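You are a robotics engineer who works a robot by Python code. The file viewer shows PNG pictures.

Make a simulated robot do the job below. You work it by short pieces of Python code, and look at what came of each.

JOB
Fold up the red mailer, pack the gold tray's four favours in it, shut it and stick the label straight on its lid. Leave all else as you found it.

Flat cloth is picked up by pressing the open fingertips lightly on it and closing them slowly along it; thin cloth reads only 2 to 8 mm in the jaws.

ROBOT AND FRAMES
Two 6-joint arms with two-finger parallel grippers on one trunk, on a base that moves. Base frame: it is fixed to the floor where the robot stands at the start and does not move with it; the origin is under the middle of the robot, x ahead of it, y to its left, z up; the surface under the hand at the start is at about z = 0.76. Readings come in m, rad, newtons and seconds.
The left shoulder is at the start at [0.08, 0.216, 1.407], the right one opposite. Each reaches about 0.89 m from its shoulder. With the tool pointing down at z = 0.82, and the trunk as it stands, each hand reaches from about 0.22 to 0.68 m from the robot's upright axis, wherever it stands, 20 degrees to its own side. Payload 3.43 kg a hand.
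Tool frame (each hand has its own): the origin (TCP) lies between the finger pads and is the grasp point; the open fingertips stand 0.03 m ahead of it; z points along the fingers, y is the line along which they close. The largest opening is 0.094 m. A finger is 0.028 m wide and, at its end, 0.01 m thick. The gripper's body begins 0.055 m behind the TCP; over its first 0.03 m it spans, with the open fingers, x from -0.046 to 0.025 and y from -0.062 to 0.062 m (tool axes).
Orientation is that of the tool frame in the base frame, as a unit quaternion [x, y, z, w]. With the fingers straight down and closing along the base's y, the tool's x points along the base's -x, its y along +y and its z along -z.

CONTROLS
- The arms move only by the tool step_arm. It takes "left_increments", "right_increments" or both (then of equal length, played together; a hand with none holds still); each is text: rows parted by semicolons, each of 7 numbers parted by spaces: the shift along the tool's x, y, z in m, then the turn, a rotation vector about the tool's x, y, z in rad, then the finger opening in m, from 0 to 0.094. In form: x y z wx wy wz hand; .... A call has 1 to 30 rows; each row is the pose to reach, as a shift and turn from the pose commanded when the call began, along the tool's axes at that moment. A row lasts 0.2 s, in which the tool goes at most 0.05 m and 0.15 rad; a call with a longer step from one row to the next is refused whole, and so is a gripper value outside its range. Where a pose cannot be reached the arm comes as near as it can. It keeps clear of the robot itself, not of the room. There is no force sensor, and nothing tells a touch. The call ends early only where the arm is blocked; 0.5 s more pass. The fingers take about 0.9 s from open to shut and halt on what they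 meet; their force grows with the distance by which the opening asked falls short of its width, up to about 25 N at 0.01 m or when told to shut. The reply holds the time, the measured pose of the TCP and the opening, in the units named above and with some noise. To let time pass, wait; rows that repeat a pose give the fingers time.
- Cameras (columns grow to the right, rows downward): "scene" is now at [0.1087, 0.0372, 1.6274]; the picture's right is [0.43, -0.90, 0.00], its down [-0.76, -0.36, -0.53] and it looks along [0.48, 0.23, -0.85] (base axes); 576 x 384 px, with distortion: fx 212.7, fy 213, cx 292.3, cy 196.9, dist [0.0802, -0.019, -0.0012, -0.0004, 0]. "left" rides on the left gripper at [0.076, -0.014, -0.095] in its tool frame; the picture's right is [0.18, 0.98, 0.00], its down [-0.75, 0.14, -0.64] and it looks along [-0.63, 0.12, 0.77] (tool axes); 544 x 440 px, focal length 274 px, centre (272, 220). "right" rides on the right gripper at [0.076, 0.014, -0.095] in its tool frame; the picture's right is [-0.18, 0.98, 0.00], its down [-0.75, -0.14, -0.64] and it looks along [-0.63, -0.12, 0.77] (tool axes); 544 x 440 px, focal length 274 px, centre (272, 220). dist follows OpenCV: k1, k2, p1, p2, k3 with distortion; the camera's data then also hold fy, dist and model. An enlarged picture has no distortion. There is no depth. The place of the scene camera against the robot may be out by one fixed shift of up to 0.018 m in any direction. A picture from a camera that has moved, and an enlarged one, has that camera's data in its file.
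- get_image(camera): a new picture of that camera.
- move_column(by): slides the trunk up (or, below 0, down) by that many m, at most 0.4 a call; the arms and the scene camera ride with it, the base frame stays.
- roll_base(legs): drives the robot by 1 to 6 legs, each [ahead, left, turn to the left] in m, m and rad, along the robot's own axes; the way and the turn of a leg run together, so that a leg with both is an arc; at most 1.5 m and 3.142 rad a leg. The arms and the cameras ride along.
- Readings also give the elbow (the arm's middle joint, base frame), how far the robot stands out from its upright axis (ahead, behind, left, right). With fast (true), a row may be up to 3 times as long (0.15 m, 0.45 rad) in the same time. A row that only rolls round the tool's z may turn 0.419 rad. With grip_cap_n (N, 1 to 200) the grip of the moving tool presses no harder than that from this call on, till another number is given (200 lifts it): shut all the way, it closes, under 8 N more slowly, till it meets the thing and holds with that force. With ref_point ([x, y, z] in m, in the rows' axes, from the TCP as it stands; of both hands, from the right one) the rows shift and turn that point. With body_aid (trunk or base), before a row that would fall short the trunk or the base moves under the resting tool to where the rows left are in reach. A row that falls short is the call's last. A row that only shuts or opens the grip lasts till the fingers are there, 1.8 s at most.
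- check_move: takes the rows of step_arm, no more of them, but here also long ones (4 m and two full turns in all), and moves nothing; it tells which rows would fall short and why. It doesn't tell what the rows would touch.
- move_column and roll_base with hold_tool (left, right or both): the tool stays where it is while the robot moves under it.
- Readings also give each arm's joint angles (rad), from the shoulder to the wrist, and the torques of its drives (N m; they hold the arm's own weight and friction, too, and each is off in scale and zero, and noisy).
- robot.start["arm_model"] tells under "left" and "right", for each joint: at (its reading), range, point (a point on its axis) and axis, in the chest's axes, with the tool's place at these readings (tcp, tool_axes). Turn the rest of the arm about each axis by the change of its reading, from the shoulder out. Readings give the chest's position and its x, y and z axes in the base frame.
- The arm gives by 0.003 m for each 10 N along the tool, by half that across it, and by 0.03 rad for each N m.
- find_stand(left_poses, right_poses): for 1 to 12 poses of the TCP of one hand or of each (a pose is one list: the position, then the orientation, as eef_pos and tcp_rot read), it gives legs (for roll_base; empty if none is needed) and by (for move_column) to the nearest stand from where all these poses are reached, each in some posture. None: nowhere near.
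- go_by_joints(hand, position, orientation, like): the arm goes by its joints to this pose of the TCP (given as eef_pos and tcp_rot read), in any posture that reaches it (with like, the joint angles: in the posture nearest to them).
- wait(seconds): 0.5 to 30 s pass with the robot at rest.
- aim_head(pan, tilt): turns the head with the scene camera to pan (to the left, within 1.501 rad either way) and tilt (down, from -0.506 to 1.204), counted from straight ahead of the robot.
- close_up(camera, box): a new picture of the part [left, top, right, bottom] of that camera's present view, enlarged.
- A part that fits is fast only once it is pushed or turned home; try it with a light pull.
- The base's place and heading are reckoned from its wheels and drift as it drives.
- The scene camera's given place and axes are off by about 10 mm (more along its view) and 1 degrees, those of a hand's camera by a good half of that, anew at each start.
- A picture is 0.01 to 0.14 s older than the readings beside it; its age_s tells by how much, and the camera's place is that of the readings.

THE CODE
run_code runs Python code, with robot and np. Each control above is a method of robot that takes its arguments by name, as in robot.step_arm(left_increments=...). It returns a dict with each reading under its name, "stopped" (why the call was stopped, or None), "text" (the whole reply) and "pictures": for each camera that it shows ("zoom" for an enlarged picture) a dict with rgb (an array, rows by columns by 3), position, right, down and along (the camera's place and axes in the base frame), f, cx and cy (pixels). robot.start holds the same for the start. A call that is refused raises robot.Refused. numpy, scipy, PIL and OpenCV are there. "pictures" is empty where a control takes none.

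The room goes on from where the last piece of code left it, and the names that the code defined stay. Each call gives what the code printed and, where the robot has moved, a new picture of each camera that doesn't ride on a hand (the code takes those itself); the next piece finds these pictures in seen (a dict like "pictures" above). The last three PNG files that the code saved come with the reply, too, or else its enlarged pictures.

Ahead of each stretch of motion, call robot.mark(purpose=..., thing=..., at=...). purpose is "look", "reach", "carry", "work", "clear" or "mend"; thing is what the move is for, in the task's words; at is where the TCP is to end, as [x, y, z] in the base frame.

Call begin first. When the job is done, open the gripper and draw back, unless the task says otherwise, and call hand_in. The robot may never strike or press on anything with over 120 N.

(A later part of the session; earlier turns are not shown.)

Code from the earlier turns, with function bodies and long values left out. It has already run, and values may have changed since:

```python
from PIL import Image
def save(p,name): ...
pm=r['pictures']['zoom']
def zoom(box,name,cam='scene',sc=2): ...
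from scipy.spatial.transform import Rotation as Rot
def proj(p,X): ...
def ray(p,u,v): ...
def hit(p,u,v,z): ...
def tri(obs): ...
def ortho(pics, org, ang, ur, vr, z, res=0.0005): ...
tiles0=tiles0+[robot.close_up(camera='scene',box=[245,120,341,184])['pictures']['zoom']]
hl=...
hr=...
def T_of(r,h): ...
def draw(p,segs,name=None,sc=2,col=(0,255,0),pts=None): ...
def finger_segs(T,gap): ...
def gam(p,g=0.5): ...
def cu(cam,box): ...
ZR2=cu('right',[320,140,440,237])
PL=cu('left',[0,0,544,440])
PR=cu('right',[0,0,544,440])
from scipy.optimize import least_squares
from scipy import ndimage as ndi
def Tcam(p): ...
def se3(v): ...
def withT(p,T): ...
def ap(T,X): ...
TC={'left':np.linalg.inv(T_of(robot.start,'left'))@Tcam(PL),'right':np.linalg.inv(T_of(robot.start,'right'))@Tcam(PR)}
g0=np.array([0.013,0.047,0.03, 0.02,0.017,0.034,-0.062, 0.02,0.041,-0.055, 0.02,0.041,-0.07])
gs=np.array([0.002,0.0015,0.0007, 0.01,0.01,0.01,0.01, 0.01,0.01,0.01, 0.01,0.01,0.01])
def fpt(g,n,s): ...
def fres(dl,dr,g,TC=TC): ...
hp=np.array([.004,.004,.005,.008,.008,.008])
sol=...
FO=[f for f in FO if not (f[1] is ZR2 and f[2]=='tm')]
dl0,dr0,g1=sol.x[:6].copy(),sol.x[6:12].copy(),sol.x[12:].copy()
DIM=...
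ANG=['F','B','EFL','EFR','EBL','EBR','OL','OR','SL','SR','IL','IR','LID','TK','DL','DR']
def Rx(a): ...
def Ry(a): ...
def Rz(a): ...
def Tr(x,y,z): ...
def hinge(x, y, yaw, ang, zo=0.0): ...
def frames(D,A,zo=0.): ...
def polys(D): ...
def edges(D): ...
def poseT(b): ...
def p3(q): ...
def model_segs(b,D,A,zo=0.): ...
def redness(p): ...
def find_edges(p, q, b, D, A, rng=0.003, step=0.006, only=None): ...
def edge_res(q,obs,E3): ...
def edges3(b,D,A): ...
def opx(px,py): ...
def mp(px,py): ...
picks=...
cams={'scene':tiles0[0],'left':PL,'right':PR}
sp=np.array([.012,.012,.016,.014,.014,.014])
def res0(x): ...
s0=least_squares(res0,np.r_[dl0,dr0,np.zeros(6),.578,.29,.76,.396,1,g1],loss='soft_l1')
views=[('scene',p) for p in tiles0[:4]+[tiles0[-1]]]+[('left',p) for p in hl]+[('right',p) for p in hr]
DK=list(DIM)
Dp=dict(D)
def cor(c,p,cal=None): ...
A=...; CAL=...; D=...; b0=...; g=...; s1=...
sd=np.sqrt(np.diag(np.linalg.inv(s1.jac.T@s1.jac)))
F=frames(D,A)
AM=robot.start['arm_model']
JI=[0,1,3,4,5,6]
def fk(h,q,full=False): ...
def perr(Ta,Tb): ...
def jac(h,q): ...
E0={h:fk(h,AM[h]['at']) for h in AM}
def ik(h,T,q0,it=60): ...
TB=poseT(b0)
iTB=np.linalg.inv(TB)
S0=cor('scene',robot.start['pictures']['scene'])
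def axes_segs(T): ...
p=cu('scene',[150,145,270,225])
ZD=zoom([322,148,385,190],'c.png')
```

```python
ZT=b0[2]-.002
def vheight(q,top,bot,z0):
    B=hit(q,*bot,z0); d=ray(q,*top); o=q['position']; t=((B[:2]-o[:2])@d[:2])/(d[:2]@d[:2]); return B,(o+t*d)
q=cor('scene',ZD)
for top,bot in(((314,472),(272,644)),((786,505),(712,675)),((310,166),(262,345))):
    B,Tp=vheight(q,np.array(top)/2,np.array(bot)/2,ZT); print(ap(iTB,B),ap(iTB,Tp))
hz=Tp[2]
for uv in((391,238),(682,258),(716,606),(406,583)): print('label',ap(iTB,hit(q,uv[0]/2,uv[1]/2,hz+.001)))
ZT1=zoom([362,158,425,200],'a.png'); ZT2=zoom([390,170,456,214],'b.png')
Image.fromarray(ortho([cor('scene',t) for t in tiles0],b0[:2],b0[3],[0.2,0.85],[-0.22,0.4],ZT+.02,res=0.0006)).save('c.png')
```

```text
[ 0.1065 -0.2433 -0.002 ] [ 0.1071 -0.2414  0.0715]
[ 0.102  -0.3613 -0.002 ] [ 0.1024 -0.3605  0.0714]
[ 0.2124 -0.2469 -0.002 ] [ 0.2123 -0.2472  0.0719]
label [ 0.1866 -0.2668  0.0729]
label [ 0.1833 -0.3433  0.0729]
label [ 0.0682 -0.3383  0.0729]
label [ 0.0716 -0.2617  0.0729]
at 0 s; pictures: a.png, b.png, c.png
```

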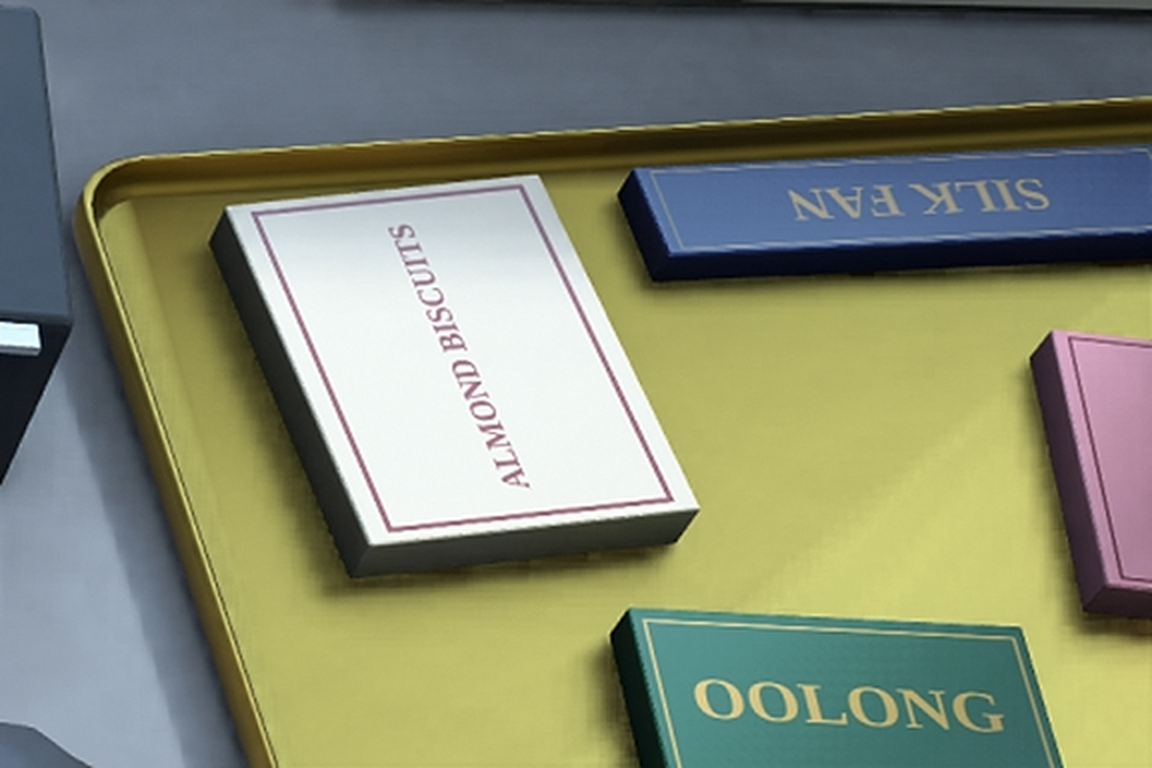

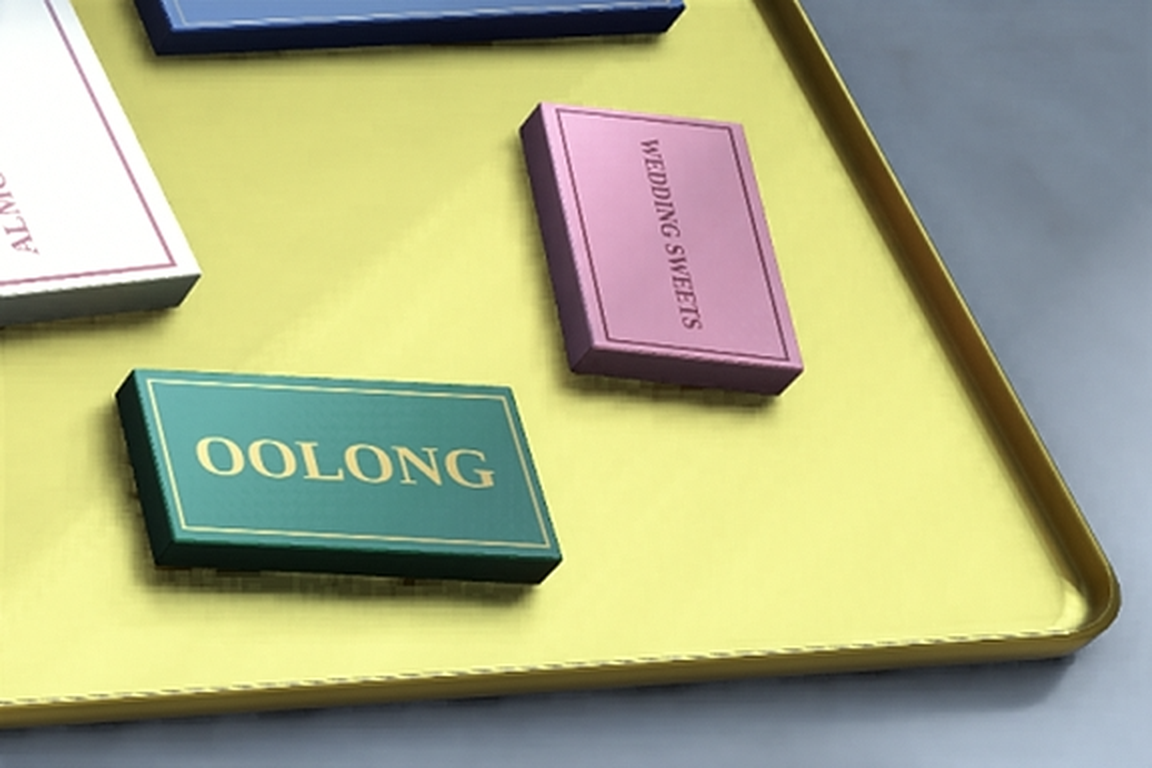

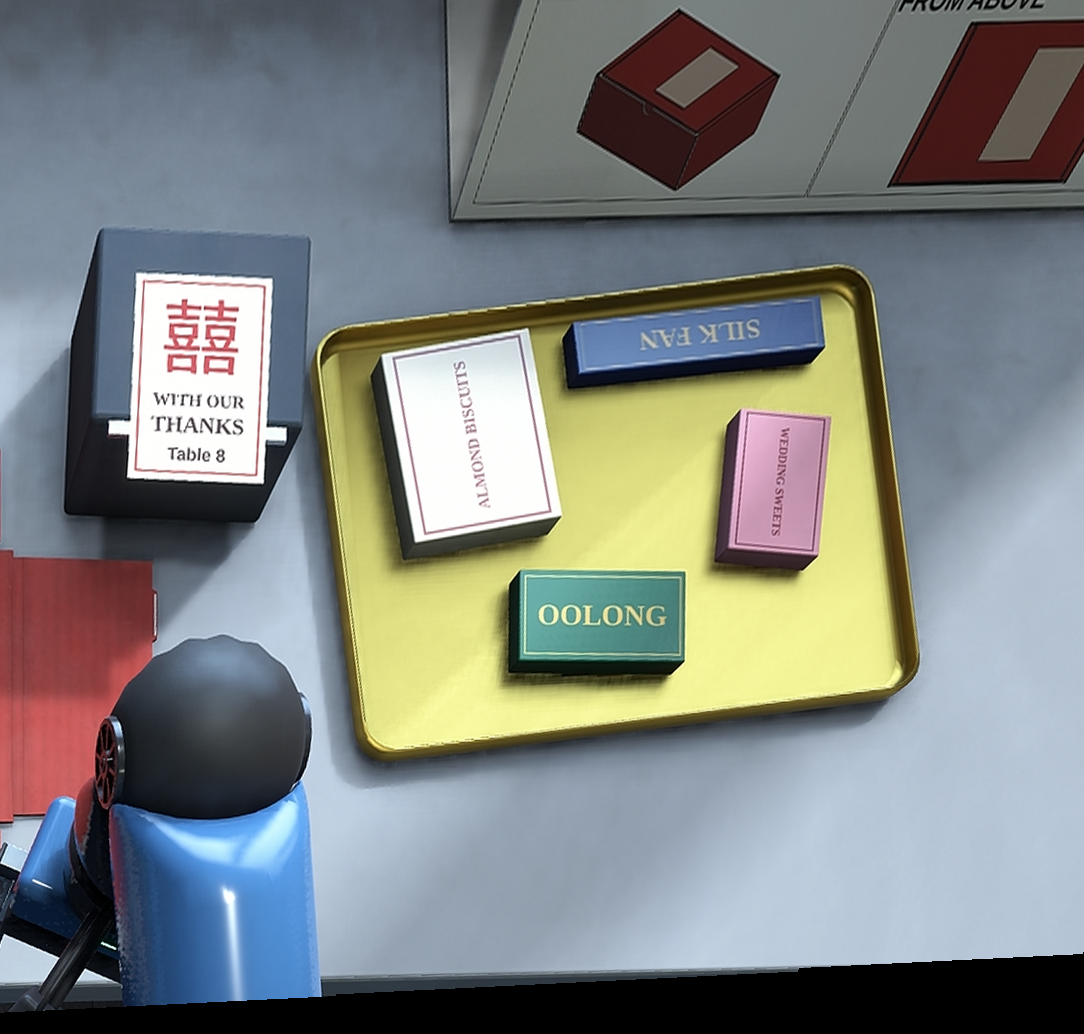

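```python
d2r=np.pi/180
R0=np.diag([-1.,1,-1,1])
def tipT(pt,R,loc):
    # tool pose that puts the tool-frame point loc at pt
    T=np.eye(4); T[:3,:3]=R[:3,:3]; T[:3,3]=np.asarray(pt,float)-R[:3,:3]@np.asarray(loc,float); return T
def chestT(dR,Yr,dz): return Tr(-dR,Yr,1.4073+dz-b0[2])
def p3_path(gam_):
    P=[];X0=.26
    for e in np.linspace(0,45,6):
        ph=3+e*42/45; P.append(tipT([X0,.1174+.0715*np.cos(e*d2r),.0715*np.sin(e*d2r)],Rx(-ph*d2r)@R0,[0,.045,.028]))
    G=tipT([X0,.1174+.035*.707,.035*.707],Rx(-45*d2r)@R0@Ry(-gam_*d2r),[0,0,.03]); P.append(G)
    rel=np.linalg.inv(frames(D,{'DL':45*d2r})['DL'])@G
    for w in np.linspace(0,118,10): P.append(frames(D,{'B':w*d2r,'DL':45*d2r*max(0,1-w/80)})['DL']@rel)
    return P
def fw_path():
    return [tipT([-.0817-.081*np.cos(e*d2r)*(1 if e<50 else .8),.08,.081*np.sin(e*d2r)*(1 if e<50 else .8)],Ry(-(3+min(e,60)*.2)*d2r)@Rz(-np.pi/2)@R0,[0,-.045,.028]) for e in np.linspace(0,115,6)]
def sw_path(s):
    P=[tipT([0,s*(.2165+.079*np.cos(e*d2r)),.079*np.sin(e*d2r)],Rx(-s*(3+e*.9)*d2r)@R0,[0,s*.045,.028]) for e in np.linspace(0,45,4)]
    for w in (30,60,90): P.append(tipT([0,s*(.128+.13*np.cos((w+8)*d2r)),.13*np.sin((w+8)*d2r)],Rx(-s*(45-w*.1)*d2r)@R0,[0,s*.04,.03]))
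    P.append(tipT([0,s*.07,.09],Rx(-s*10*d2r)@R0,[0,s*.02,.03])); P.append(tipT([0,s*.125,.01],R0,[0,0,.03]))
    return P
def hold_path(): return [tipT([.02,-.05,0],Ry(-l*d2r)@R0,[0,0,.03]) for l in(40,20,0)]
def run_ik(h,P,C,q0=None):
    q=np.array(AM[h]['at'] if q0 is None else q0); iC=np.linalg.inv(C); worst=0; mg=9*np.ones(6); Q=[]
    for T in P:
        q,e,m=ik(h,iC@T,q); worst=max(worst,e); mg=np.minimum(mg,m); Q.append(q.copy())
    return worst,mg,np.array(Q)
print(ap(Ry(-10*d2r),[0,0,-1]), (R0@Ry(10*d2r))[:3,2], (Rz(-np.pi/2)@R0)[:3,:3])
for dR in(.41,.44):
  for Yr in(0,-.06):
    for dz in(-.05,-.1,-.15):
        C=chestT(dR,Yr,dz); s=f'{dR} {Yr} {dz}: '
        for nm,h,P in(('p3','left',p3_path(0)),('p3g','left',p3_path(-10)),('fw','left',fw_path()),('swL','left',sw_path(1)),('swR','right',sw_path(-1)),('hold','right',hold_path())):
            w,mg,Q=run_ik(h,P,C); s+=f'{nm} e{w*1000:.0f} m{mg.min():.2f}(j{mg.argmin()}) | '
        print(s)
```

```text
[ 0.1736  0.     -0.9848] [-0.1736  0.     -0.9848] [[-0.  1.  0.]
 [ 1.  0.  0.]
 [ 0.  0. -1.]]
0.41 0 -0.05: p3 e38 m0.00(j4) | p3g e73 m0.03(j4) | fw e0 m0.33(j4) | swL e8 m0.00(j4) | swR e8 m0.00(j4) | hold e0 m0.33(j4) | 
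0.41 0 -0.1: p3 e924 m0.00(j1) | p3g e982 m0.00(j1) | fw e0 m0.16(j4) | swL e32 m0.00(j4) | swR e32 m0.00(j4) | hold e0 m0.18(j4) | 
0.41 0 -0.15: p3 e8 m0.00(j4) | p3g e25 m0.00(j4) | fw e5 m0.00(j4) | swL e55 m0.00(j4) | swR e55 m0.00(j4) | hold e0 m0.02(j4) | 
0.41 -0.06 -0.05: p3 e1021 m0.00(j1) | p3g e988 m0.00(j1) | fw e0 m0.32(j2) | swL e26 m0.00(j4) | swR e0 m0.06(j4) | hold e0 m0.35(j4) | 
0.41 -0.06 -0.1: p3 e38 m0.00(j4) | p3g e61 m0.00(j4) | fw e0 m0.18(j2) | swL e51 m0.00(j4) | swR e11 m0.00(j4) | hold e0 m0.20(j4) | 
0.41 -0.06 -0.15: p3 e36 m0.00(j4) | p3g e842 m0.00(j1) | fw e0 m0.02(j4) | swL e76 m0.00(j4) | swR e36 m0.00(j4) | hold e0 m0.05(j4) | 
0.44 0 -0.05: p3 e948 m0.00(j1) | p3g e99 m0.07(j4) | fw e0 m0.32(j4) | swL e1 m0.00(j4) | swR e1 m0.00(j4) | hold e0 m0.35(j4) | 
0.44 0 -0.1: p3 e37 m0.00(j2) | p3g e74 m0.00(j2) | fw e0 m0.15(j4) | swL e25 m0.00(j4) | swR e25 m0.00(j4) | hold e0 m0.20(j4) | 
0.44 0 -0.15: p3 e813 m0.00(j1) | p3g e940 m0.00(j1) | fw e6 m0.00(j4) | swL e48 m0.00(j4) | swR e48 m0.00(j4) | hold e0 m0.05(j4) | 
0.44 -0.06 -0.05: p3 e72 m0.00(j4) | p3g e108 m0.00(j4) | fw e0 m0.36(j4) | swL e20 m0.00(j4) | swR e0 m0.08(j4) | hold e0 m0.38(j4) | 
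0.44 -0.06 -0.1: p3 e973 m0.00(j1) | p3g e936 m0.00(j1) | fw e0 m0.19(j4) | swL e44 m0.00(j4) | swR e5 m0.00(j4) | hold e0 m0.22(j4) | 
0.44 -0.06 -0.15: p3 e882 m0.00(j1) | p3g e900 m0.00(j1) | fw e0 m0.00(j4) | swL e67 m0.00(j4) | swR e31 m0.00(j4) | hold e0 m0.08(j4) |
at 0 s; pictures: none, as the robot has not moved
```

```python
def rotm(a,th):
    K=np.array([[0,-a[2],a[1]],[a[2],0,-a[0]],[-a[1],a[0],0]]); return np.eye(3)+np.sin(th)*K+(1-np.cos(th))*K@K
def wrap(a): return (a+np.pi)%(2*np.pi)-np.pi
GE={}
for h in AM:
    m=AM[h]; P=np.array(m['point']); Ax=np.array(m['axis']); Ax=np.array([a/max(np.linalg.norm(a),1e-9) for a in Ax])
    S,E,W=P[1],P[3],P[5]; yaw=np.arctan2(*(W-S)[[1,0]]); u=np.array([np.cos(yaw),np.sin(yaw),0])
    GE[h]=dict(S=S,yaw=yaw,l1=np.hypot((E-S)@u,(E-S)[2]),l2=np.hypot((W-E)@u,(W-E)[2]),a1=np.arctan2((E-S)[2],(E-S)@u),a2=np.arctan2((W-E)[2],(W-E)@u),Ax=Ax,wl=ap(np.linalg.inv(E0[h]),W),at=np.array(m['at']),rg=np.array(m['range']))
def aik(h,T,qp=None):
    G=GE[h]; Ax=G['Ax']; at=G['at']; W=ap(T,G['wl'])-G['S']; yaw=np.arctan2(W[1],W[0]); r=np.hypot(W[0],W[1]); d=np.hypot(r,W[2])
    reach=G['l1']+G['l2']-d; d=min(d,G['l1']+G['l2']-1e-6)
    el=np.arctan2(W[2],r); a1=el-np.arccos((G['l1']**2+d*d-G['l2']**2)/(2*G['l1']*d)); a2=el+np.arccos((G['l2']**2+d*d-G['l1']**2)/(2*G['l2']*d))
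    q=at.copy(); q[0]+=wrap(yaw-G['yaw'])*np.sign(Ax[0][2]); q[1]+=a1-G['a1']; q[3]+=(a2-a1)-(G['a2']-G['a1'])
    R3=rotm(Ax[0],q[0]-at[0])@rotm(Ax[1],q[1]-at[1])@rotm(Ax[3],q[3]-at[3])
    # zero-wrist frame
    Rw=rotm(Ax[4],-at[4])@rotm(Ax[5],-at[5])@rotm(Ax[6],-at[6]); Ez=Rw@E0[h][:3,:3]
    a=Ax[4]; b=rotm(Ax[4],-at[4])@Ax[5]; s6=np.sign((rotm(Ax[4],-at[4])@rotm(Ax[5],-at[5])@Ax[6])@a)
    b=b-a*(a@b); b/=np.linalg.norm(b); Bm=np.stack([np.cross(b,a),b,a],1)
    M=Bm.T@R3.T@T[:3,:3]@Ez.T@Bm
    be=np.arccos(np.clip(M[2,2],-1,1)); al=np.arctan2(M[1,2],M[0,2]); ga=np.arctan2(M[2,1],-M[2,0])
    sols=[np.array([al,be,s6*ga]),np.array([wrap(al+np.pi),-be,s6*wrap(ga+np.pi)])]
    ref=np.array([0,-1.5,0]) if qp is None else qp[4:]
    if qp is not None:
        sols=[ref+wrap(s-ref) for s in sols]; s=min(sols,key=lambda s:np.abs(s-ref).sum())
    else: s=sols[1]
    q[4:]=s; mg=np.minimum(q-G['rg'][:,0],G['rg'][:,1]-q)[JI]
    if reach<0: mg[2]=reach*10
    return q,mg
for h in AM:
    q=np.array([.3,.2,0,1.2,.5,-1.3,.7]); print(aik(h,fk(h,q))[0])
def run_aik(h,P,C,q0=None):
    q=q0; iC=np.linalg.inv(C); Q=[];M=[]
    for T in P:
        q,m=aik(h,iC@T,q); Q.append(q); M.append(m)
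    return np.array(Q),np.array(M)
def p3_path(gam_,e0=45,e1=0,gam1=None):
    P=[];X0=.255
    for e in np.linspace(0,e0,4):
        ph=3+e/e0*(87-e0); P.append(tipT([X0,.1174+.0715*np.cos(e*d2r),.0715*np.sin(e*d2r)],Rx(-ph*d2r)@R0@Ry(gam_*d2r*e/e0),[0,.045,.028]))
    for w in np.linspace(0,118,8):
        gg=gam_ if gam1 is None else gam_+(gam1-gam_)*w/118
        G=tipT([X0,.1174+.035,0],Rx(-90*d2r)@R0@Ry(gg*d2r),[0,0,.03]); rel=np.linalg.inv(frames(D,{})['DL'])@G
        P.append(frames(D,{'B':w*d2r,'DL':(e1+(e0-e1)*max(0,1-w/90))*d2r})['DL']@rel)
    return P
for dR in(.38,.41,.44):
  for Yr in(0,.06,.12):
    s=f'{dR} {Yr}: '
    for gam_,e0,e1 in((0,60,0),(-15,60,0),(-15,60,20),(-15,45,0)):
        best=max((run_aik('left',p3_path(gam_,e0,e1),chestT(dR,Yr,dz))[1].min(),dz) for dz in np.arange(-.25,.1,.025))
        s+=f'g{gam_} e{e0}->{e1}: {best[0]:.2f} dz{best[1]:.3f} | '
    print(s)
```

```text
[ 0.3     0.1999  0.      1.2002  0.5    -1.3     0.7001]
[ 0.2997  0.1999  0.      1.2001  0.5    -1.3     0.7002]
0.38 0: g0 e60->0: -0.04 dz-0.225 | g-15 e60->0: -0.02 dz-0.250 | g-15 e60->20: 0.12 dz-0.200 | g-15 e45->0: -0.02 dz-0.250 | 
0.38 0.06: g0 e60->0: 0.09 dz-0.175 | g-15 e60->0: 0.09 dz-0.225 | g-15 e60->20: 0.25 dz-0.150 | g-15 e45->0: 0.09 dz-0.225 | 
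0.38 0.12: g0 e60->0: 0.27 dz-0.150 | g-15 e60->0: 0.21 dz-0.175 | g-15 e60->20: 0.41 dz-0.125 | g-15 e45->0: 0.22 dz-0.200 | 
0.41 0: g0 e60->0: 0.00 dz-0.250 | g-15 e60->0: 0.00 dz-0.250 | g-15 e60->20: 0.17 dz-0.200 | g-15 e45->0: 0.00 dz-0.250 | 
0.41 0.06: g0 e60->0: 0.13 dz-0.200 | g-15 e60->0: 0.11 dz-0.225 | g-15 e60->20: 0.29 dz-0.175 | g-15 e45->0: 0.12 dz-0.250 | 
0.41 0.12: g0 e60->0: 0.28 dz-0.175 | g-15 e60->0: 0.24 dz-0.200 | g-15 e60->20: 0.43 dz-0.125 | g-15 e45->0: 0.24 dz-0.200 | 
0.44 0: g0 e60->0: 0.04 dz-0.250 | g-15 e60->0: 0.02 dz-0.250 | g-15 e60->20: 0.21 dz-0.200 | g-15 e45->0: 0.02 dz-0.250 | 
0.44 0.06: g0 e60->0: 0.16 dz-0.225 | g-15 e60->0: 0.15 dz-0.250 | g-15 e60->20: 0.34 dz-0.175 | g-15 e45->0: 0.15 dz-0.250 | 
0.44 0.12: g0 e60->0: 0.30 dz-0.200 | g-15 e60->0: 0.26 dz-0.225 | g-15 e60->20: 0.37 dz-0.200 | g-15 e45->0: 0.26 dz-0.225 |
at 0 s; pictures: none, as the robot has not moved
```

```python
pa=cu('scene',[370,225,520,325]); Image.fromarray(gam(pa,.5)['rgb']).resize((1152,768)).save('a.png')
pb=cu('scene',[130,190,400,370]); Image.fromarray(gam(pb,.5)['rgb']).resize((1152,768)).save('b.png')
pc_=cu('scene',[60,90,240,210]); Image.fromarray(gam(pc_,.7)['rgb']).resize((1152,768)).save('c.png')
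for nm,(u,v,z) in dict(foot_front=(410,276,0.02),foot2=(470,252,0.02),leg=(492,248,0.02),wood1=(197,113,.76),wood2=(170,185,.76)).items(): print(nm,ap(iTB,hit(S0,u,v,z)))
qr=cor('right',PR)
for uv in((143,162),(30,305),(20,293)): print(ap(iTB,hit(qr,*uv,0.02)))
```

```text
foot_front [-0.1324 -0.8635 -0.7405]
foot2 [ 0.0694 -1.3322 -0.7405]
leg [ 0.1105 -1.4972 -0.7405]
wood1 [ 0.5975  0.5896 -0.0005]
wood2 [ 0.0536  0.5664 -0.0005]
[-0.1295 -0.8551 -0.7405]
[ 0.135  -2.1899 -0.7405]
[ 0.0396 -2.1125 -0.7405]
at 0 s; pictures: a.png, b.png, c.png
```

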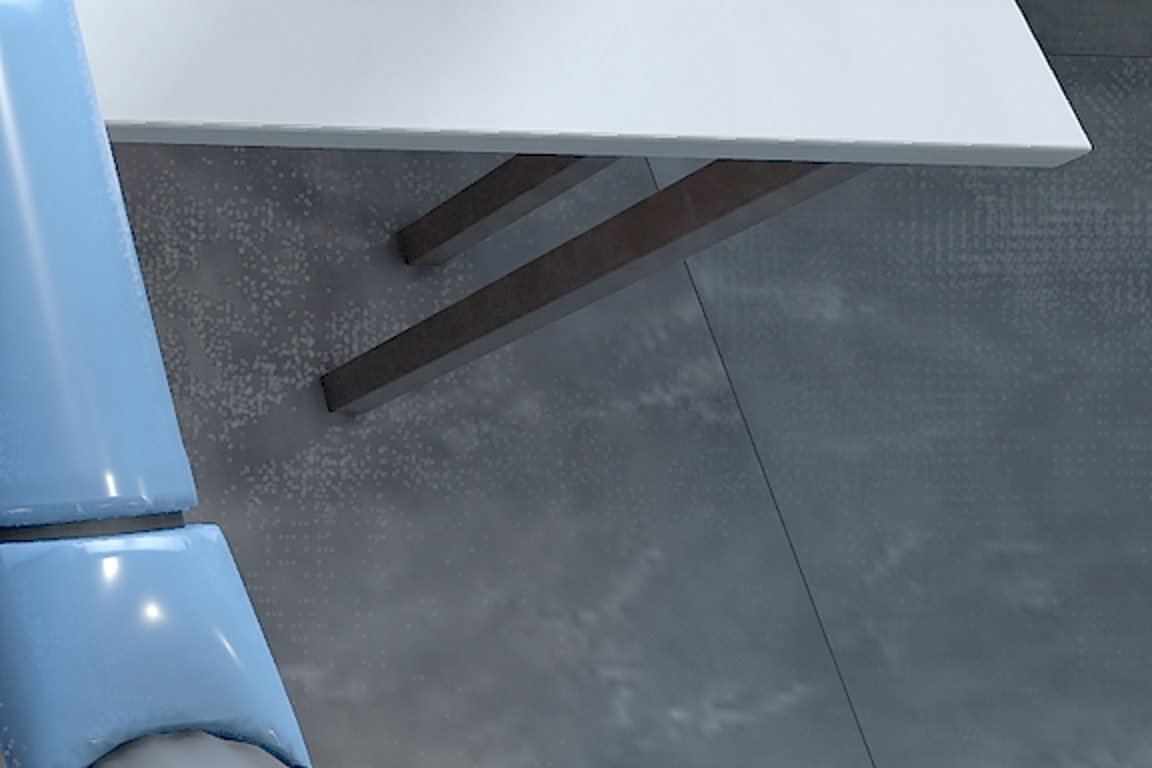

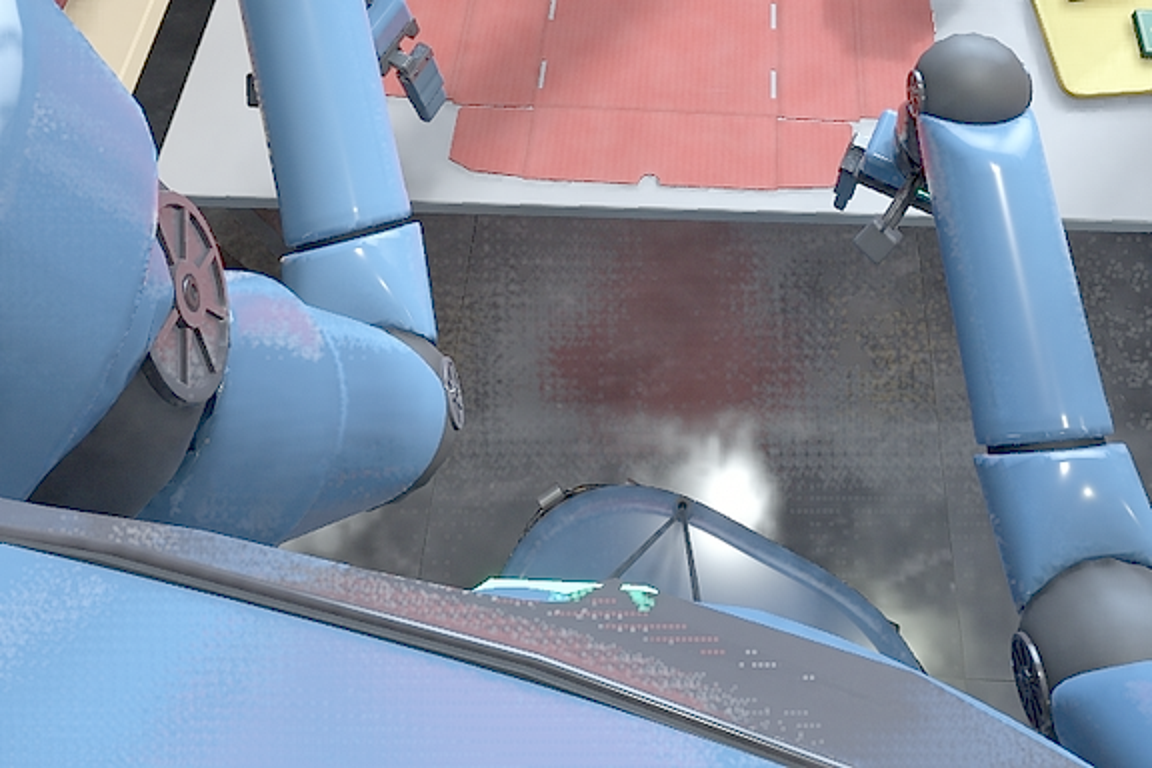

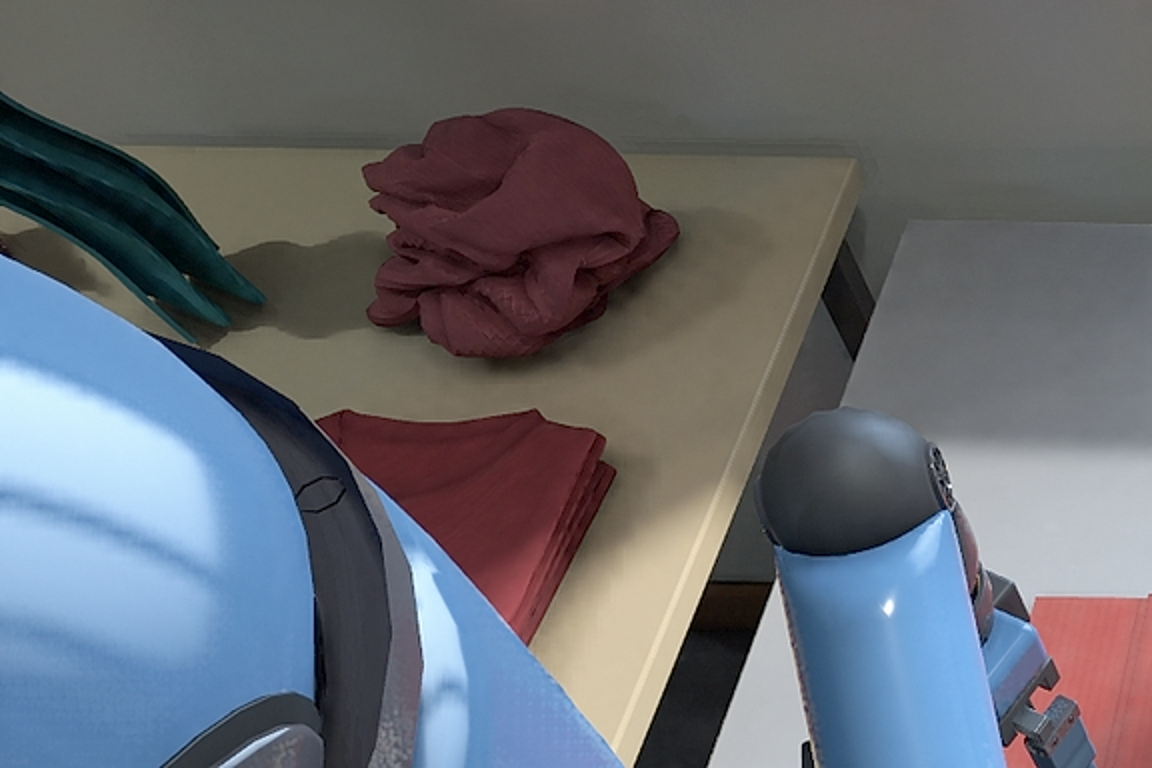

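```python
q=cor('scene',pb)
for z in(.12,.25):
    print([np.round(hit(q,u/2,v/2,z)[:2],3) for u,v in((505,570),(550,500),(620,484),(700,503),(850,590),(925,670))])
def chestT(dR,Yr,dz,hd=0): return Tr(-dR,Yr,1.4073+dz-b0[2])@Rz(hd)
def p3_path(gam_=-12):
    P=[];X0=.255
    for k in np.linspace(0,1,5):
        P.append(tipT([X0,.188,.03*k],Rx(-(3+67*k)*d2r)@R0@Ry(gam_*d2r*k),[0,.045,.028]))
    G=tipT([X0,.1174+.04,0],Rx(-90*d2r)@R0@Ry(gam_*d2r),[0,0,.03]); rel=np.linalg.inv(frames(D,{})['DL'])@G
    for w in np.linspace(5,118,8):
        P.append(frames(D,{'B':w*d2r,'LID':-max(0,w-60)*d2r,'DL':18*max(0,1-w/90)*d2r})['DL']@rel)
    return P
for dR in(.41,.44):
  for Yr in(0.1,.15,.2):
    for dz in(0,-.05,-.1):
        C=chestT(dR,Yr,dz,-b0[3]); s=f'{dR} {Yr} {dz}: '
        for nm,h,P in(('p3','left',p3_path()),('p3-25','left',p3_path(-25)),('fw','left',fw_path()),('swL','left',sw_path(1)),('hold','right',hold_path())):
            Q,M=run_aik(h,P,C); s+=f'{nm} {M.min():.2f}(j{M.min(0).argmin()} k{M.min(1).argmin()}) | '
        print(s)
```

```text
[array([0.06 , 0.305]), array([0.163, 0.293]), array([0.226, 0.213]), array([0.255, 0.097]), array([ 0.248, -0.135]), array([ 0.206, -0.256])]
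[array([0.064, 0.282]), array([0.158, 0.272]), array([0.216, 0.198]), array([0.242, 0.093]), array([ 0.236, -0.119]), array([ 0.198, -0.23 ])]
0.41 0.1 0: p3 -0.41(j2 k5) | p3-25 -0.16(j2 k5) | fw 0.44(j4 k2) | swL 0.09(j4 k3) | hold 0.56(j4 k2) | 
0.41 0.1 -0.05: p3 -0.03(j2 k5) | p3-25 0.18(j4 k12) | fw 0.28(j4 k2) | swL -0.03(j4 k3) | hold 0.39(j4 k2) | 
0.41 0.1 -0.1: p3 0.16(j4 k12) | p3-25 0.24(j4 k12) | fw 0.11(j4 k2) | swL -0.14(j4 k3) | hold 0.23(j4 k2) | 
0.41 0.15 0: p3 -0.35(j2 k5) | p3-25 -0.12(j2 k5) | fw 0.39(j4 k2) | swL 0.20(j4 k3) | hold 0.55(j4 k2) | 
0.41 0.15 -0.05: p3 0.28(j4 k12) | p3-25 0.32(j4 k12) | fw 0.23(j4 k2) | swL 0.09(j4 k3) | hold 0.38(j4 k2) | 
0.41 0.15 -0.1: p3 0.30(j4 k12) | p3-25 0.38(j4 k12) | fw 0.06(j4 k2) | swL -0.02(j4 k3) | hold 0.22(j4 k2) | 
0.41 0.2 0: p3 -0.33(j2 k5) | p3-25 -0.10(j2 k5) | fw 0.36(j4 k2) | swL 0.33(j4 k7) | hold 0.55(j4 k2) | 
0.41 0.2 -0.05: p3 0.42(j4 k12) | p3-25 0.46(j4 k12) | fw 0.20(j4 k2) | swL 0.18(j4 k7) | hold 0.38(j4 k2) | 
0.41 0.2 -0.1: p3 0.44(j4 k0) | p3-25 0.44(j4 k0) | fw 0.04(j4 k2) | swL 0.02(j4 k7) | hold 0.22(j4 k2) | 
0.44 0.1 0: p3 -0.60(j2 k5) | p3-25 -0.34(j2 k5) | fw 0.44(j4 k2) | swL 0.11(j4 k3) | hold 0.61(j4 k2) | 
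0.44 0.1 -0.05: p3 -0.23(j2 k5) | p3-25 0.20(j4 k12) | fw 0.28(j4 k2) | swL -0.00(j4 k3) | hold 0.43(j4 k2) | 
0.44 0.1 -0.1: p3 0.19(j4 k12) | p3-25 0.26(j4 k12) | fw 0.11(j4 k2) | swL -0.11(j4 k3) | hold 0.27(j4 k2) | 
0.44 0.15 0: p3 -0.54(j2 k5) | p3-25 -0.29(j2 k5) | fw 0.40(j4 k2) | swL 0.22(j4 k3) | hold 0.60(j4 k2) | 
0.44 0.15 -0.05: p3 -0.17(j2 k5) | p3-25 0.33(j4 k12) | fw 0.24(j4 k2) | swL 0.10(j4 k3) | hold 0.42(j4 k2) | 
0.44 0.15 -0.1: p3 0.32(j4 k12) | p3-25 0.40(j4 k12) | fw 0.08(j4 k2) | swL -0.01(j4 k3) | hold 0.26(j4 k2) | 
0.44 0.2 0: p3 -0.52(j2 k5) | p3-25 -0.28(j2 k5) | fw 0.38(j4 k2) | swL 0.34(j4 k3) | hold 0.60(j4 k2) | 
0.44 0.2 -0.05: p3 -0.15(j2 k5) | p3-25 0.37(j2 k0) | fw 0.22(j4 k2) | swL 0.19(j4 k7) | hold 0.42(j4 k2) | 
0.44 0.2 -0.1: p3 0.46(j4 k12) | p3-25 0.53(j4 k0) | fw 0.06(j4 k2) | swL 0.03(j4 k7) | hold 0.26(j4 k2) |
at 0 s; pictures: none, as the robot has not moved
```

```python
LOG=[]
robot.mark(purpose='reach',thing='red mailer',at=[0.594,0.281,0.871])
r=robot.roll_base(legs=[[0.134,0.268,0.0]]); LOG.append(r); print(r['text'])
def snap(h,name=None,g=.75):
    p=robot.get_image(camera=h)['pictures'][h]; return p
pl=snap('left'); pr=snap('right')
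draw(cor('left',gam(pl,.8)),model_segs(b0,D,{}),'a.png'); draw(cor('right',gam(pr,.8)),model_segs(b0,D,{}),'b.png')
```

```text
time_s: 2.2
left_eef_pos: [0.4805, 0.7201, 0.9461]
left_tcp_rot: [0.0, 1.0, 0.001, 0.002]
left_finger_gap: 0.0939
left_joint angles: [0.728, 0.054, 0.0, 1.96, 0.002, -2.011, -0.726]
left_joint torques: [-0.11, 9.09, -0.02, 7.36, -0.09, 0.13, -0.02]
left_elbow: [0.2538, 0.5192, 1.0486]
right_eef_pos: [0.5929, 0.2759, 0.8719]
right_tcp_rot: [0.0, 1.0, 0.001, -0.001]
right_finger_gap: 0.094
right_joint angles: [-0.538, 0.243, 0.0, 1.482, 0.0, -1.724, 0.538]
right_joint torques: [-0.36, 11.82, 0.37, 10.51, 0.11, 0.02, -0.02]
right_elbow: [0.3193, 0.1111, 1.0656]
trunk travel left (down, up): [-0.739, 0.101]
robot x, y, heading: [0.1321, 0.2648, -0.002]
stands out: [0.512, 0.397, 0.515, 0.377]
chest position: [0.1311, 0.2631, 1.4061]
chest axes: [[1.0, -0.0002, 0.0007], [0.0002, 1.0, 0.0018], [-0.0007, -0.0018, 1.0]]
head pan, tilt: [0.442, 1.009]
at 2 s; pictures: scene, a.png, b.png
```

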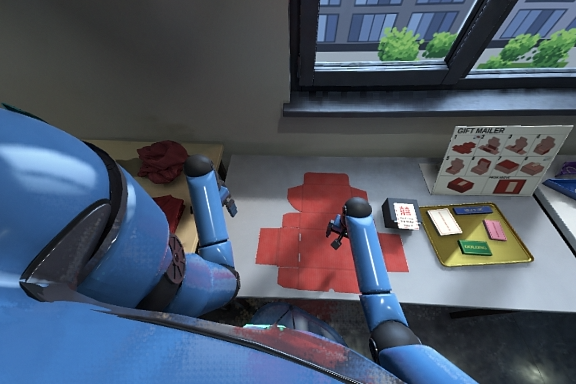

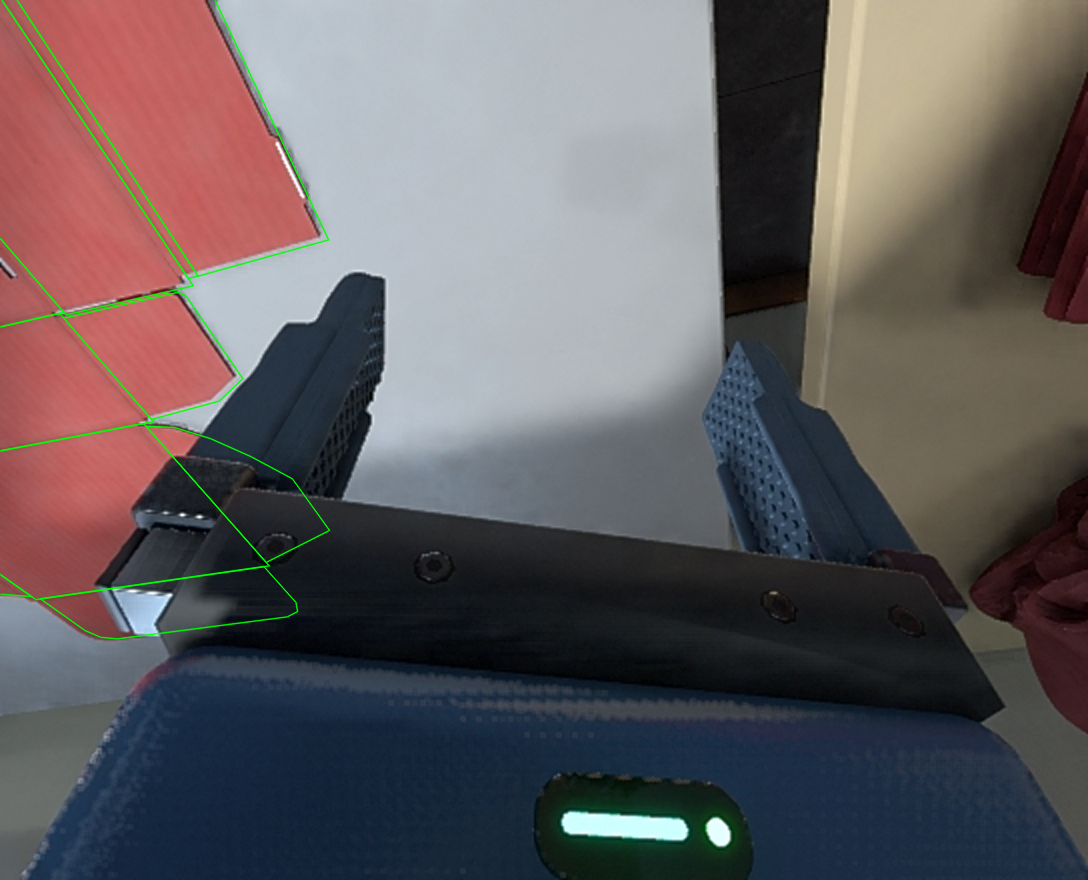

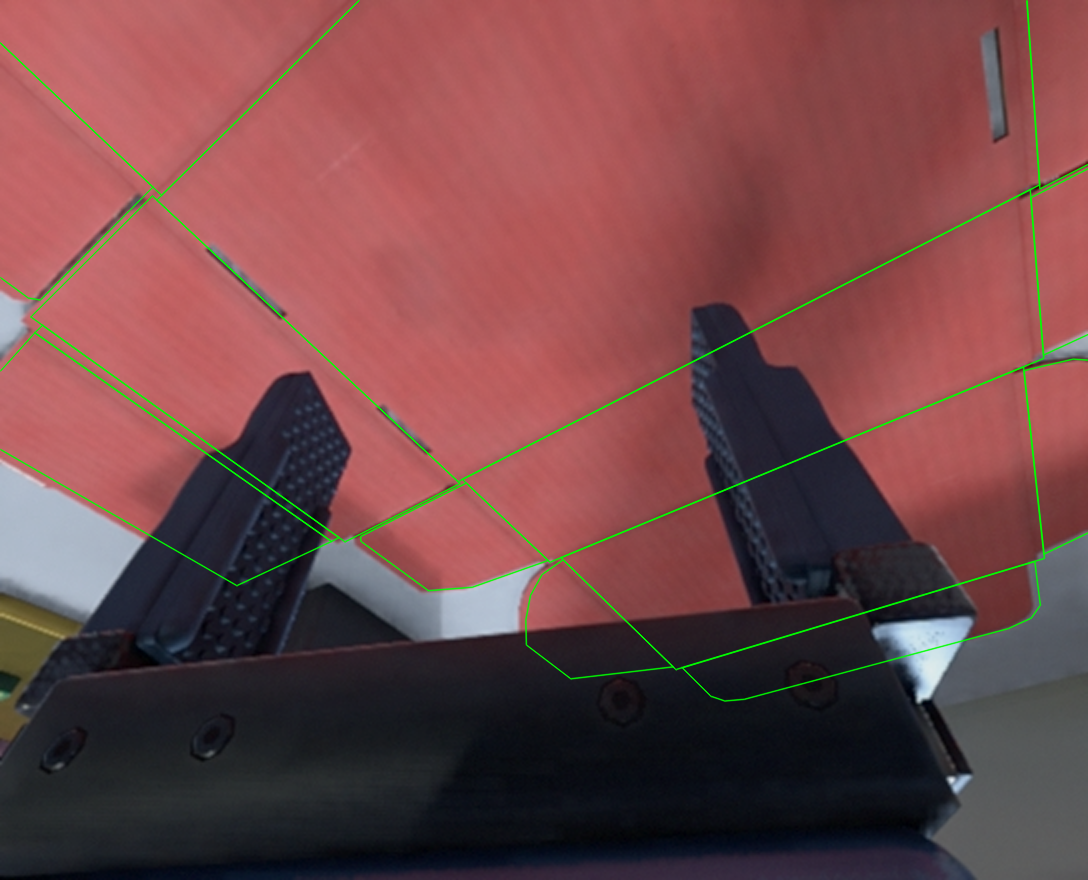

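```python
def tiles(cam,n=2):
    W,H=(544,440); out=[]
    for i in range(n):
        for j in range(n):
            w=W/n*1.08; h_=H/n*1.08; x0=(W-w)*i/(n-1); y0=(H*.82-h_)*j/(n-1)
            out.append(cu(cam,[x0,y0,x0+w,y0+h_]))
    return out
def scene_tiles(X,pad=8,size=96):
    uv=proj(cor('scene',robot.get_image(camera='scene')['pictures']['scene']),X); lo=uv.min(0)-pad; hi=uv.max(0)+pad
    nx=int(np.ceil((hi[0]-lo[0])/(size*.9))); ny=int(np.ceil((hi[1]-lo[1])/(size*.6)))
    xs=np.linspace(lo[0],hi[0]-size,nx) if nx>1 else [(lo[0]+hi[0]-size)/2]; ys=np.linspace(lo[1],hi[1]-size*2/3,ny) if ny>1 else [(lo[1]+hi[1]-size*2/3)/2]
    return [cu('scene',[x,y,x+size,y+size*2/3]) for x in xs for y in ys]
M_=np.diag([1,-1,1.]); Rn=Rot.from_matrix([TC['left'][:3,:3],M_@TC['right'][:3,:3]@np.diag([-1,1,1.])]).mean().as_matrix()
TCN={'left':np.eye(4),'right':np.eye(4)}
TCN['left'][:3,:3]=Rn; TCN['left'][:3,3]=[.076,-.014,-.095]; TCN['right'][:3,:3]=M_@Rn@np.diag([-1,1,1.]); TCN['right'][:3,3]=[.076,.014,-.095]
def inv(T): 
    R=np.eye(4); R[:3,:3]=T[:3,:3].T; R[:3,3]=-T[:3,:3].T@T[:3,3]; return R
def v6(T): return np.r_[T[:3,3],Rot.from_matrix(T[:3,:3]).as_rotvec()]
for h in('left','right'): CAL[h]=v6(inv(TCN[h])@TC[h]@se3(CAL[h]))
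TC=TCN
FR=[dict(c=c,pics=[p for cc,p in views if cc==c],ep=0) for c in('scene','left','right')]
FR+=[dict(c='scene',pics=scene_tiles(np.vstack(model_segs(b0,D,{}))),ep=1),dict(c='left',pics=tiles('left'),ep=1),dict(c='right',pics=tiles('right'),ep=1)]
EP=[b0.copy(),b0+np.array([0.,-.004,0,0])]
for f in FR: f['n']=np.zeros(6)
gs[1]=.0003
def fcam(f,p,cal,n): return withT(p,Tcam(p)@se3(n)@se3(cal[f['c']]))
def BA(rng,nfev=10,lock=False):
    global CAL,EP,D,g
    for f in FR:
        if not f.get('fixed'): f['obs']=[find_edges(p,fcam(f,p,CAL,f['n']),EP[f['ep']],D,f.get('A',{}),rng=rng,only=f.get('only')) for p in f['pics']]
    ne=len(EP); nf=len(FR)
    def un(x):
        i=18; cal={'left':x[:6],'right':x[6:12],'scene':x[12:18]}; ep=x[i:i+4*ne].reshape(ne,4); i+=4*ne; D_=dict(zip(DK,x[i:i+len(DK)])); i+=len(DK); g_=x[i:i+13]; i+=13
        return cal,ep,D_,g_,x[i:].reshape(nf,6)
    def res(x):
        cal,ep,D_,g_,N=un(x); out=[]; cache={}
        for f,n in zip(FR,N):
            key=(f['ep'],id(f.get('A')))
            if key not in cache: cache[key]=edges3(ep[f['ep']],D_,f.get('A',{}))
            out+=[edge_res(fcam(f,p,cal,n),o,cache[key])/.7 for p,o in zip(f['pics'],f['obs'])]
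        out=np.concatenate(out); out=np.sign(out)*np.sqrt(np.log1p(out**2))
        return np.concatenate([out,fres(cal['left'],cal['right'],g_,TC),cal['left']/hp,cal['right']/hp,cal['scene']/sp,(g_-g0)/gs,np.array([D_[k]-Dp[k] for k in DK])/.002,(N/np.array([.0008]*3+[.002]*3)).ravel(),(ep[:,2]-ep[0,2])/.0003])
    x0=np.r_[CAL['left'],CAL['right'],CAL['scene'],np.ravel(EP),[D[k] for k in DK],g,np.ravel([f['n'] for f in FR])]
    s=least_squares(res,x0,x_scale='jac',max_nfev=nfev)
    CAL,ep,D,g,N=un(s.x); EP=list(ep)
    for f,n in zip(FR,N): f['n']=n
    n=[sum(len(o) for o in f['obs']) for f in FR]; print(n,np.median(np.abs(s.fun[:sum(n)])))
    return s
import time; t0=time.time()
BA(.006); s=BA(.0025); print(time.time()-t0)
sd=np.sqrt(np.diag(np.linalg.inv(s.jac.T@s.jac)))
print(CAL,sd[:18]); print(EP,sd[18:26]); print({k:round(float(v)*1000,1) for k,v in D.items()},sd[26:28]); print(g); print(np.array([f['n'] for f in FR]))
```

```text
[657, 369, 169, 397, 138, 159] 0.16220984260616053
[661, 383, 188, 409, 143, 167] 0.14510468062432433
47.418498516082764
{'left': array([-0.0042,  0.0028, -0.0059,  0.0015, -0.0009, -0.0018]), 'right': array([ 0.009 , -0.008 ,  0.005 , -0.0045,  0.0096, -0.0014]), 'scene': array([-0.0086,  0.0022,  0.0133,  0.0062, -0.0065, -0.0081])} [0.0002 0.0005 0.0011 0.0014 0.0013 0.001  0.0002 0.0005 0.001  0.0013 0.0013 0.001  0.001  0.0011 0.0016 0.0017 0.0016 0.0017]
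[array([0.575 , 0.3074, 0.7602, 0.4029]), array([0.5745, 0.3044, 0.7603, 0.4039])] [0.0009 0.0006 0.0012 0.0014 0.0008 0.0007 0.0012 0.0014]
{'a': 81.5, 'b': 127.7, 'h': 81.0, 'bw': 124.8, 'e0': 3.3, 'le': 77.5, 'e1': 79.1, 'lc': 52.7, 'e2': 75.2, 'e3': 63.0, 'ho': 82.5, 'ao': 83.1, 'ws': 5.7, 'ai': 78.7, 'ai2': 75.7, 'hi': 79.1, 'ld': 159.1, 'lw': 117.7, 'tk': 75.2, 'tw': 112.3, 'df': 71.1, 'd0': 2.4, 'd1': 68.4, 'd2': 127.7, 'd3': 152.9, 'sy0': 119.4, 'sy1': 124.2, 'sx0': 26.2, 'sx1': 60.2} [0.0008 0.0017]
[ 0.0136  0.047   0.0299  0.0237  0.0213  0.0389 -0.0623  0.0232  0.0465 -0.0536  0.0233  0.0463 -0.0722]
[[-0.0004 -0.0003 -0.0003 -0.0002 -0.0004 -0.0002]
 [-0.0001  0.0003 -0.0003 -0.0002 -0.0007 -0.0012]
 [-0.0003 -0.0001  0.0002 -0.0001 -0.0013 -0.001 ]
 [ 0.0003  0.0003  0.0003  0.0003  0.0002  0.    ]
 [-0.      0.0004  0.     -0.0007  0.001   0.0009]
 [ 0.0002 -0.0006  0.0001 -0.     -0.0006 -0.001 ]]
at 2 s; pictures: 075_zoom.png, 076_zoom.png, 077_zoom.png
```

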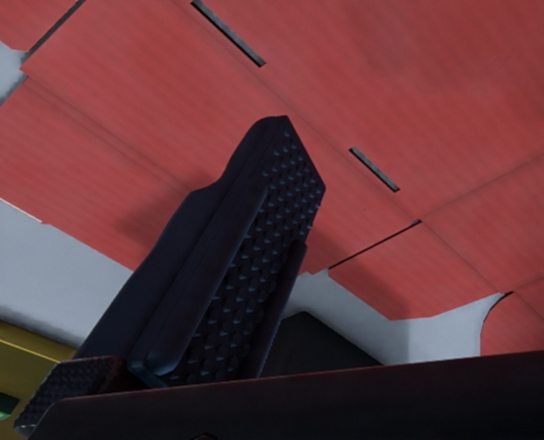

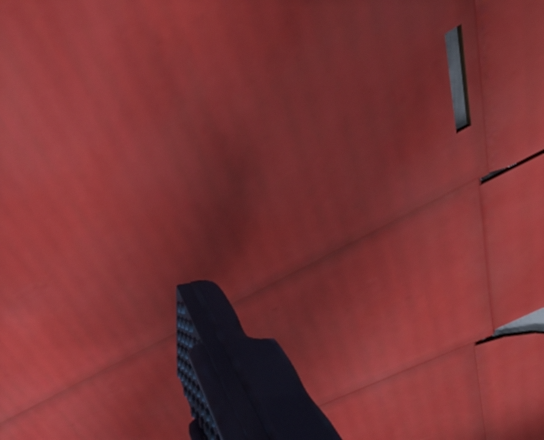

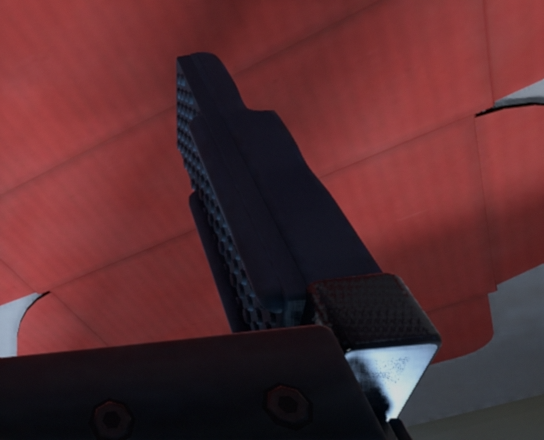

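```python
TW=poseT(EP[1]); iTW=inv(TW)
robot.mark(purpose='reach',thing='red mailer',at=[0.593,0.276,0.812])
r=robot.move_column(by=-0.06); LOG.append(r); print(r['text'])
for h in('left','right'): print(h,v6(iTW@T_of(r,h)@inv(R0)))
FR+=[dict(c='left',pics=tiles('left'),ep=1,n=np.zeros(6)),dict(c='right',pics=tiles('right'),ep=1,n=np.zeros(6))]
pl=snap('left'); pr=snap('right')
draw(cor('left',gam(pl,.8)),model_segs(EP[1],D,{}),'a.png'); draw(cor('right',gam(pr,.8)),model_segs(EP[1],D,{}),'b.png')
```

```text
time_s: 3.5
left_eef_pos: [0.481, 0.7216, 0.8855]
left_tcp_rot: [0.0, 1.0, 0.0, 0.002]
left_finger_gap: 0.0939
left_joint angles: [0.728, 0.054, 0.0, 1.958, 0.002, -2.011, -0.728]
left_joint torques: [0.12, 8.88, 0.15, 6.77, -0.04, 0.09, -0.05]
left_elbow: [0.2552, 0.5187, 0.9898]
right_eef_pos: [0.5942, 0.2787, 0.8118]
right_tcp_rot: [0.0, 1.0, 0.0, -0.001]
right_finger_gap: 0.094
right_joint angles: [-0.538, 0.243, 0.0, 1.482, 0.0, -1.724, 0.538]
right_joint torques: [-0.25, 12.13, 0.0, 9.59, 0.01, 0.01, 0.03]
right_elbow: [0.3189, 0.1143, 1.0068]
trunk travel left (down, up): [-0.679, 0.161]
robot x, y, heading: [0.1323, 0.2652, -0.002]
stands out: [0.512, 0.397, 0.517, 0.376]
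chest position: [0.1337, 0.2671, 1.348]
chest axes: [[1.0, -0.0001, 0.0], [0.0001, 1.0, 0.0001], [0.0, -0.0001, 1.0]]
head pan, tilt: [0.442, 1.009]
left [ 0.078   0.4204  0.1252 -0.0008 -0.0039 -0.4039]
right [ 0.008  -0.0314  0.0515  0.0004  0.002  -0.4039]
at 4 s; pictures: scene, a.png, b.png
```

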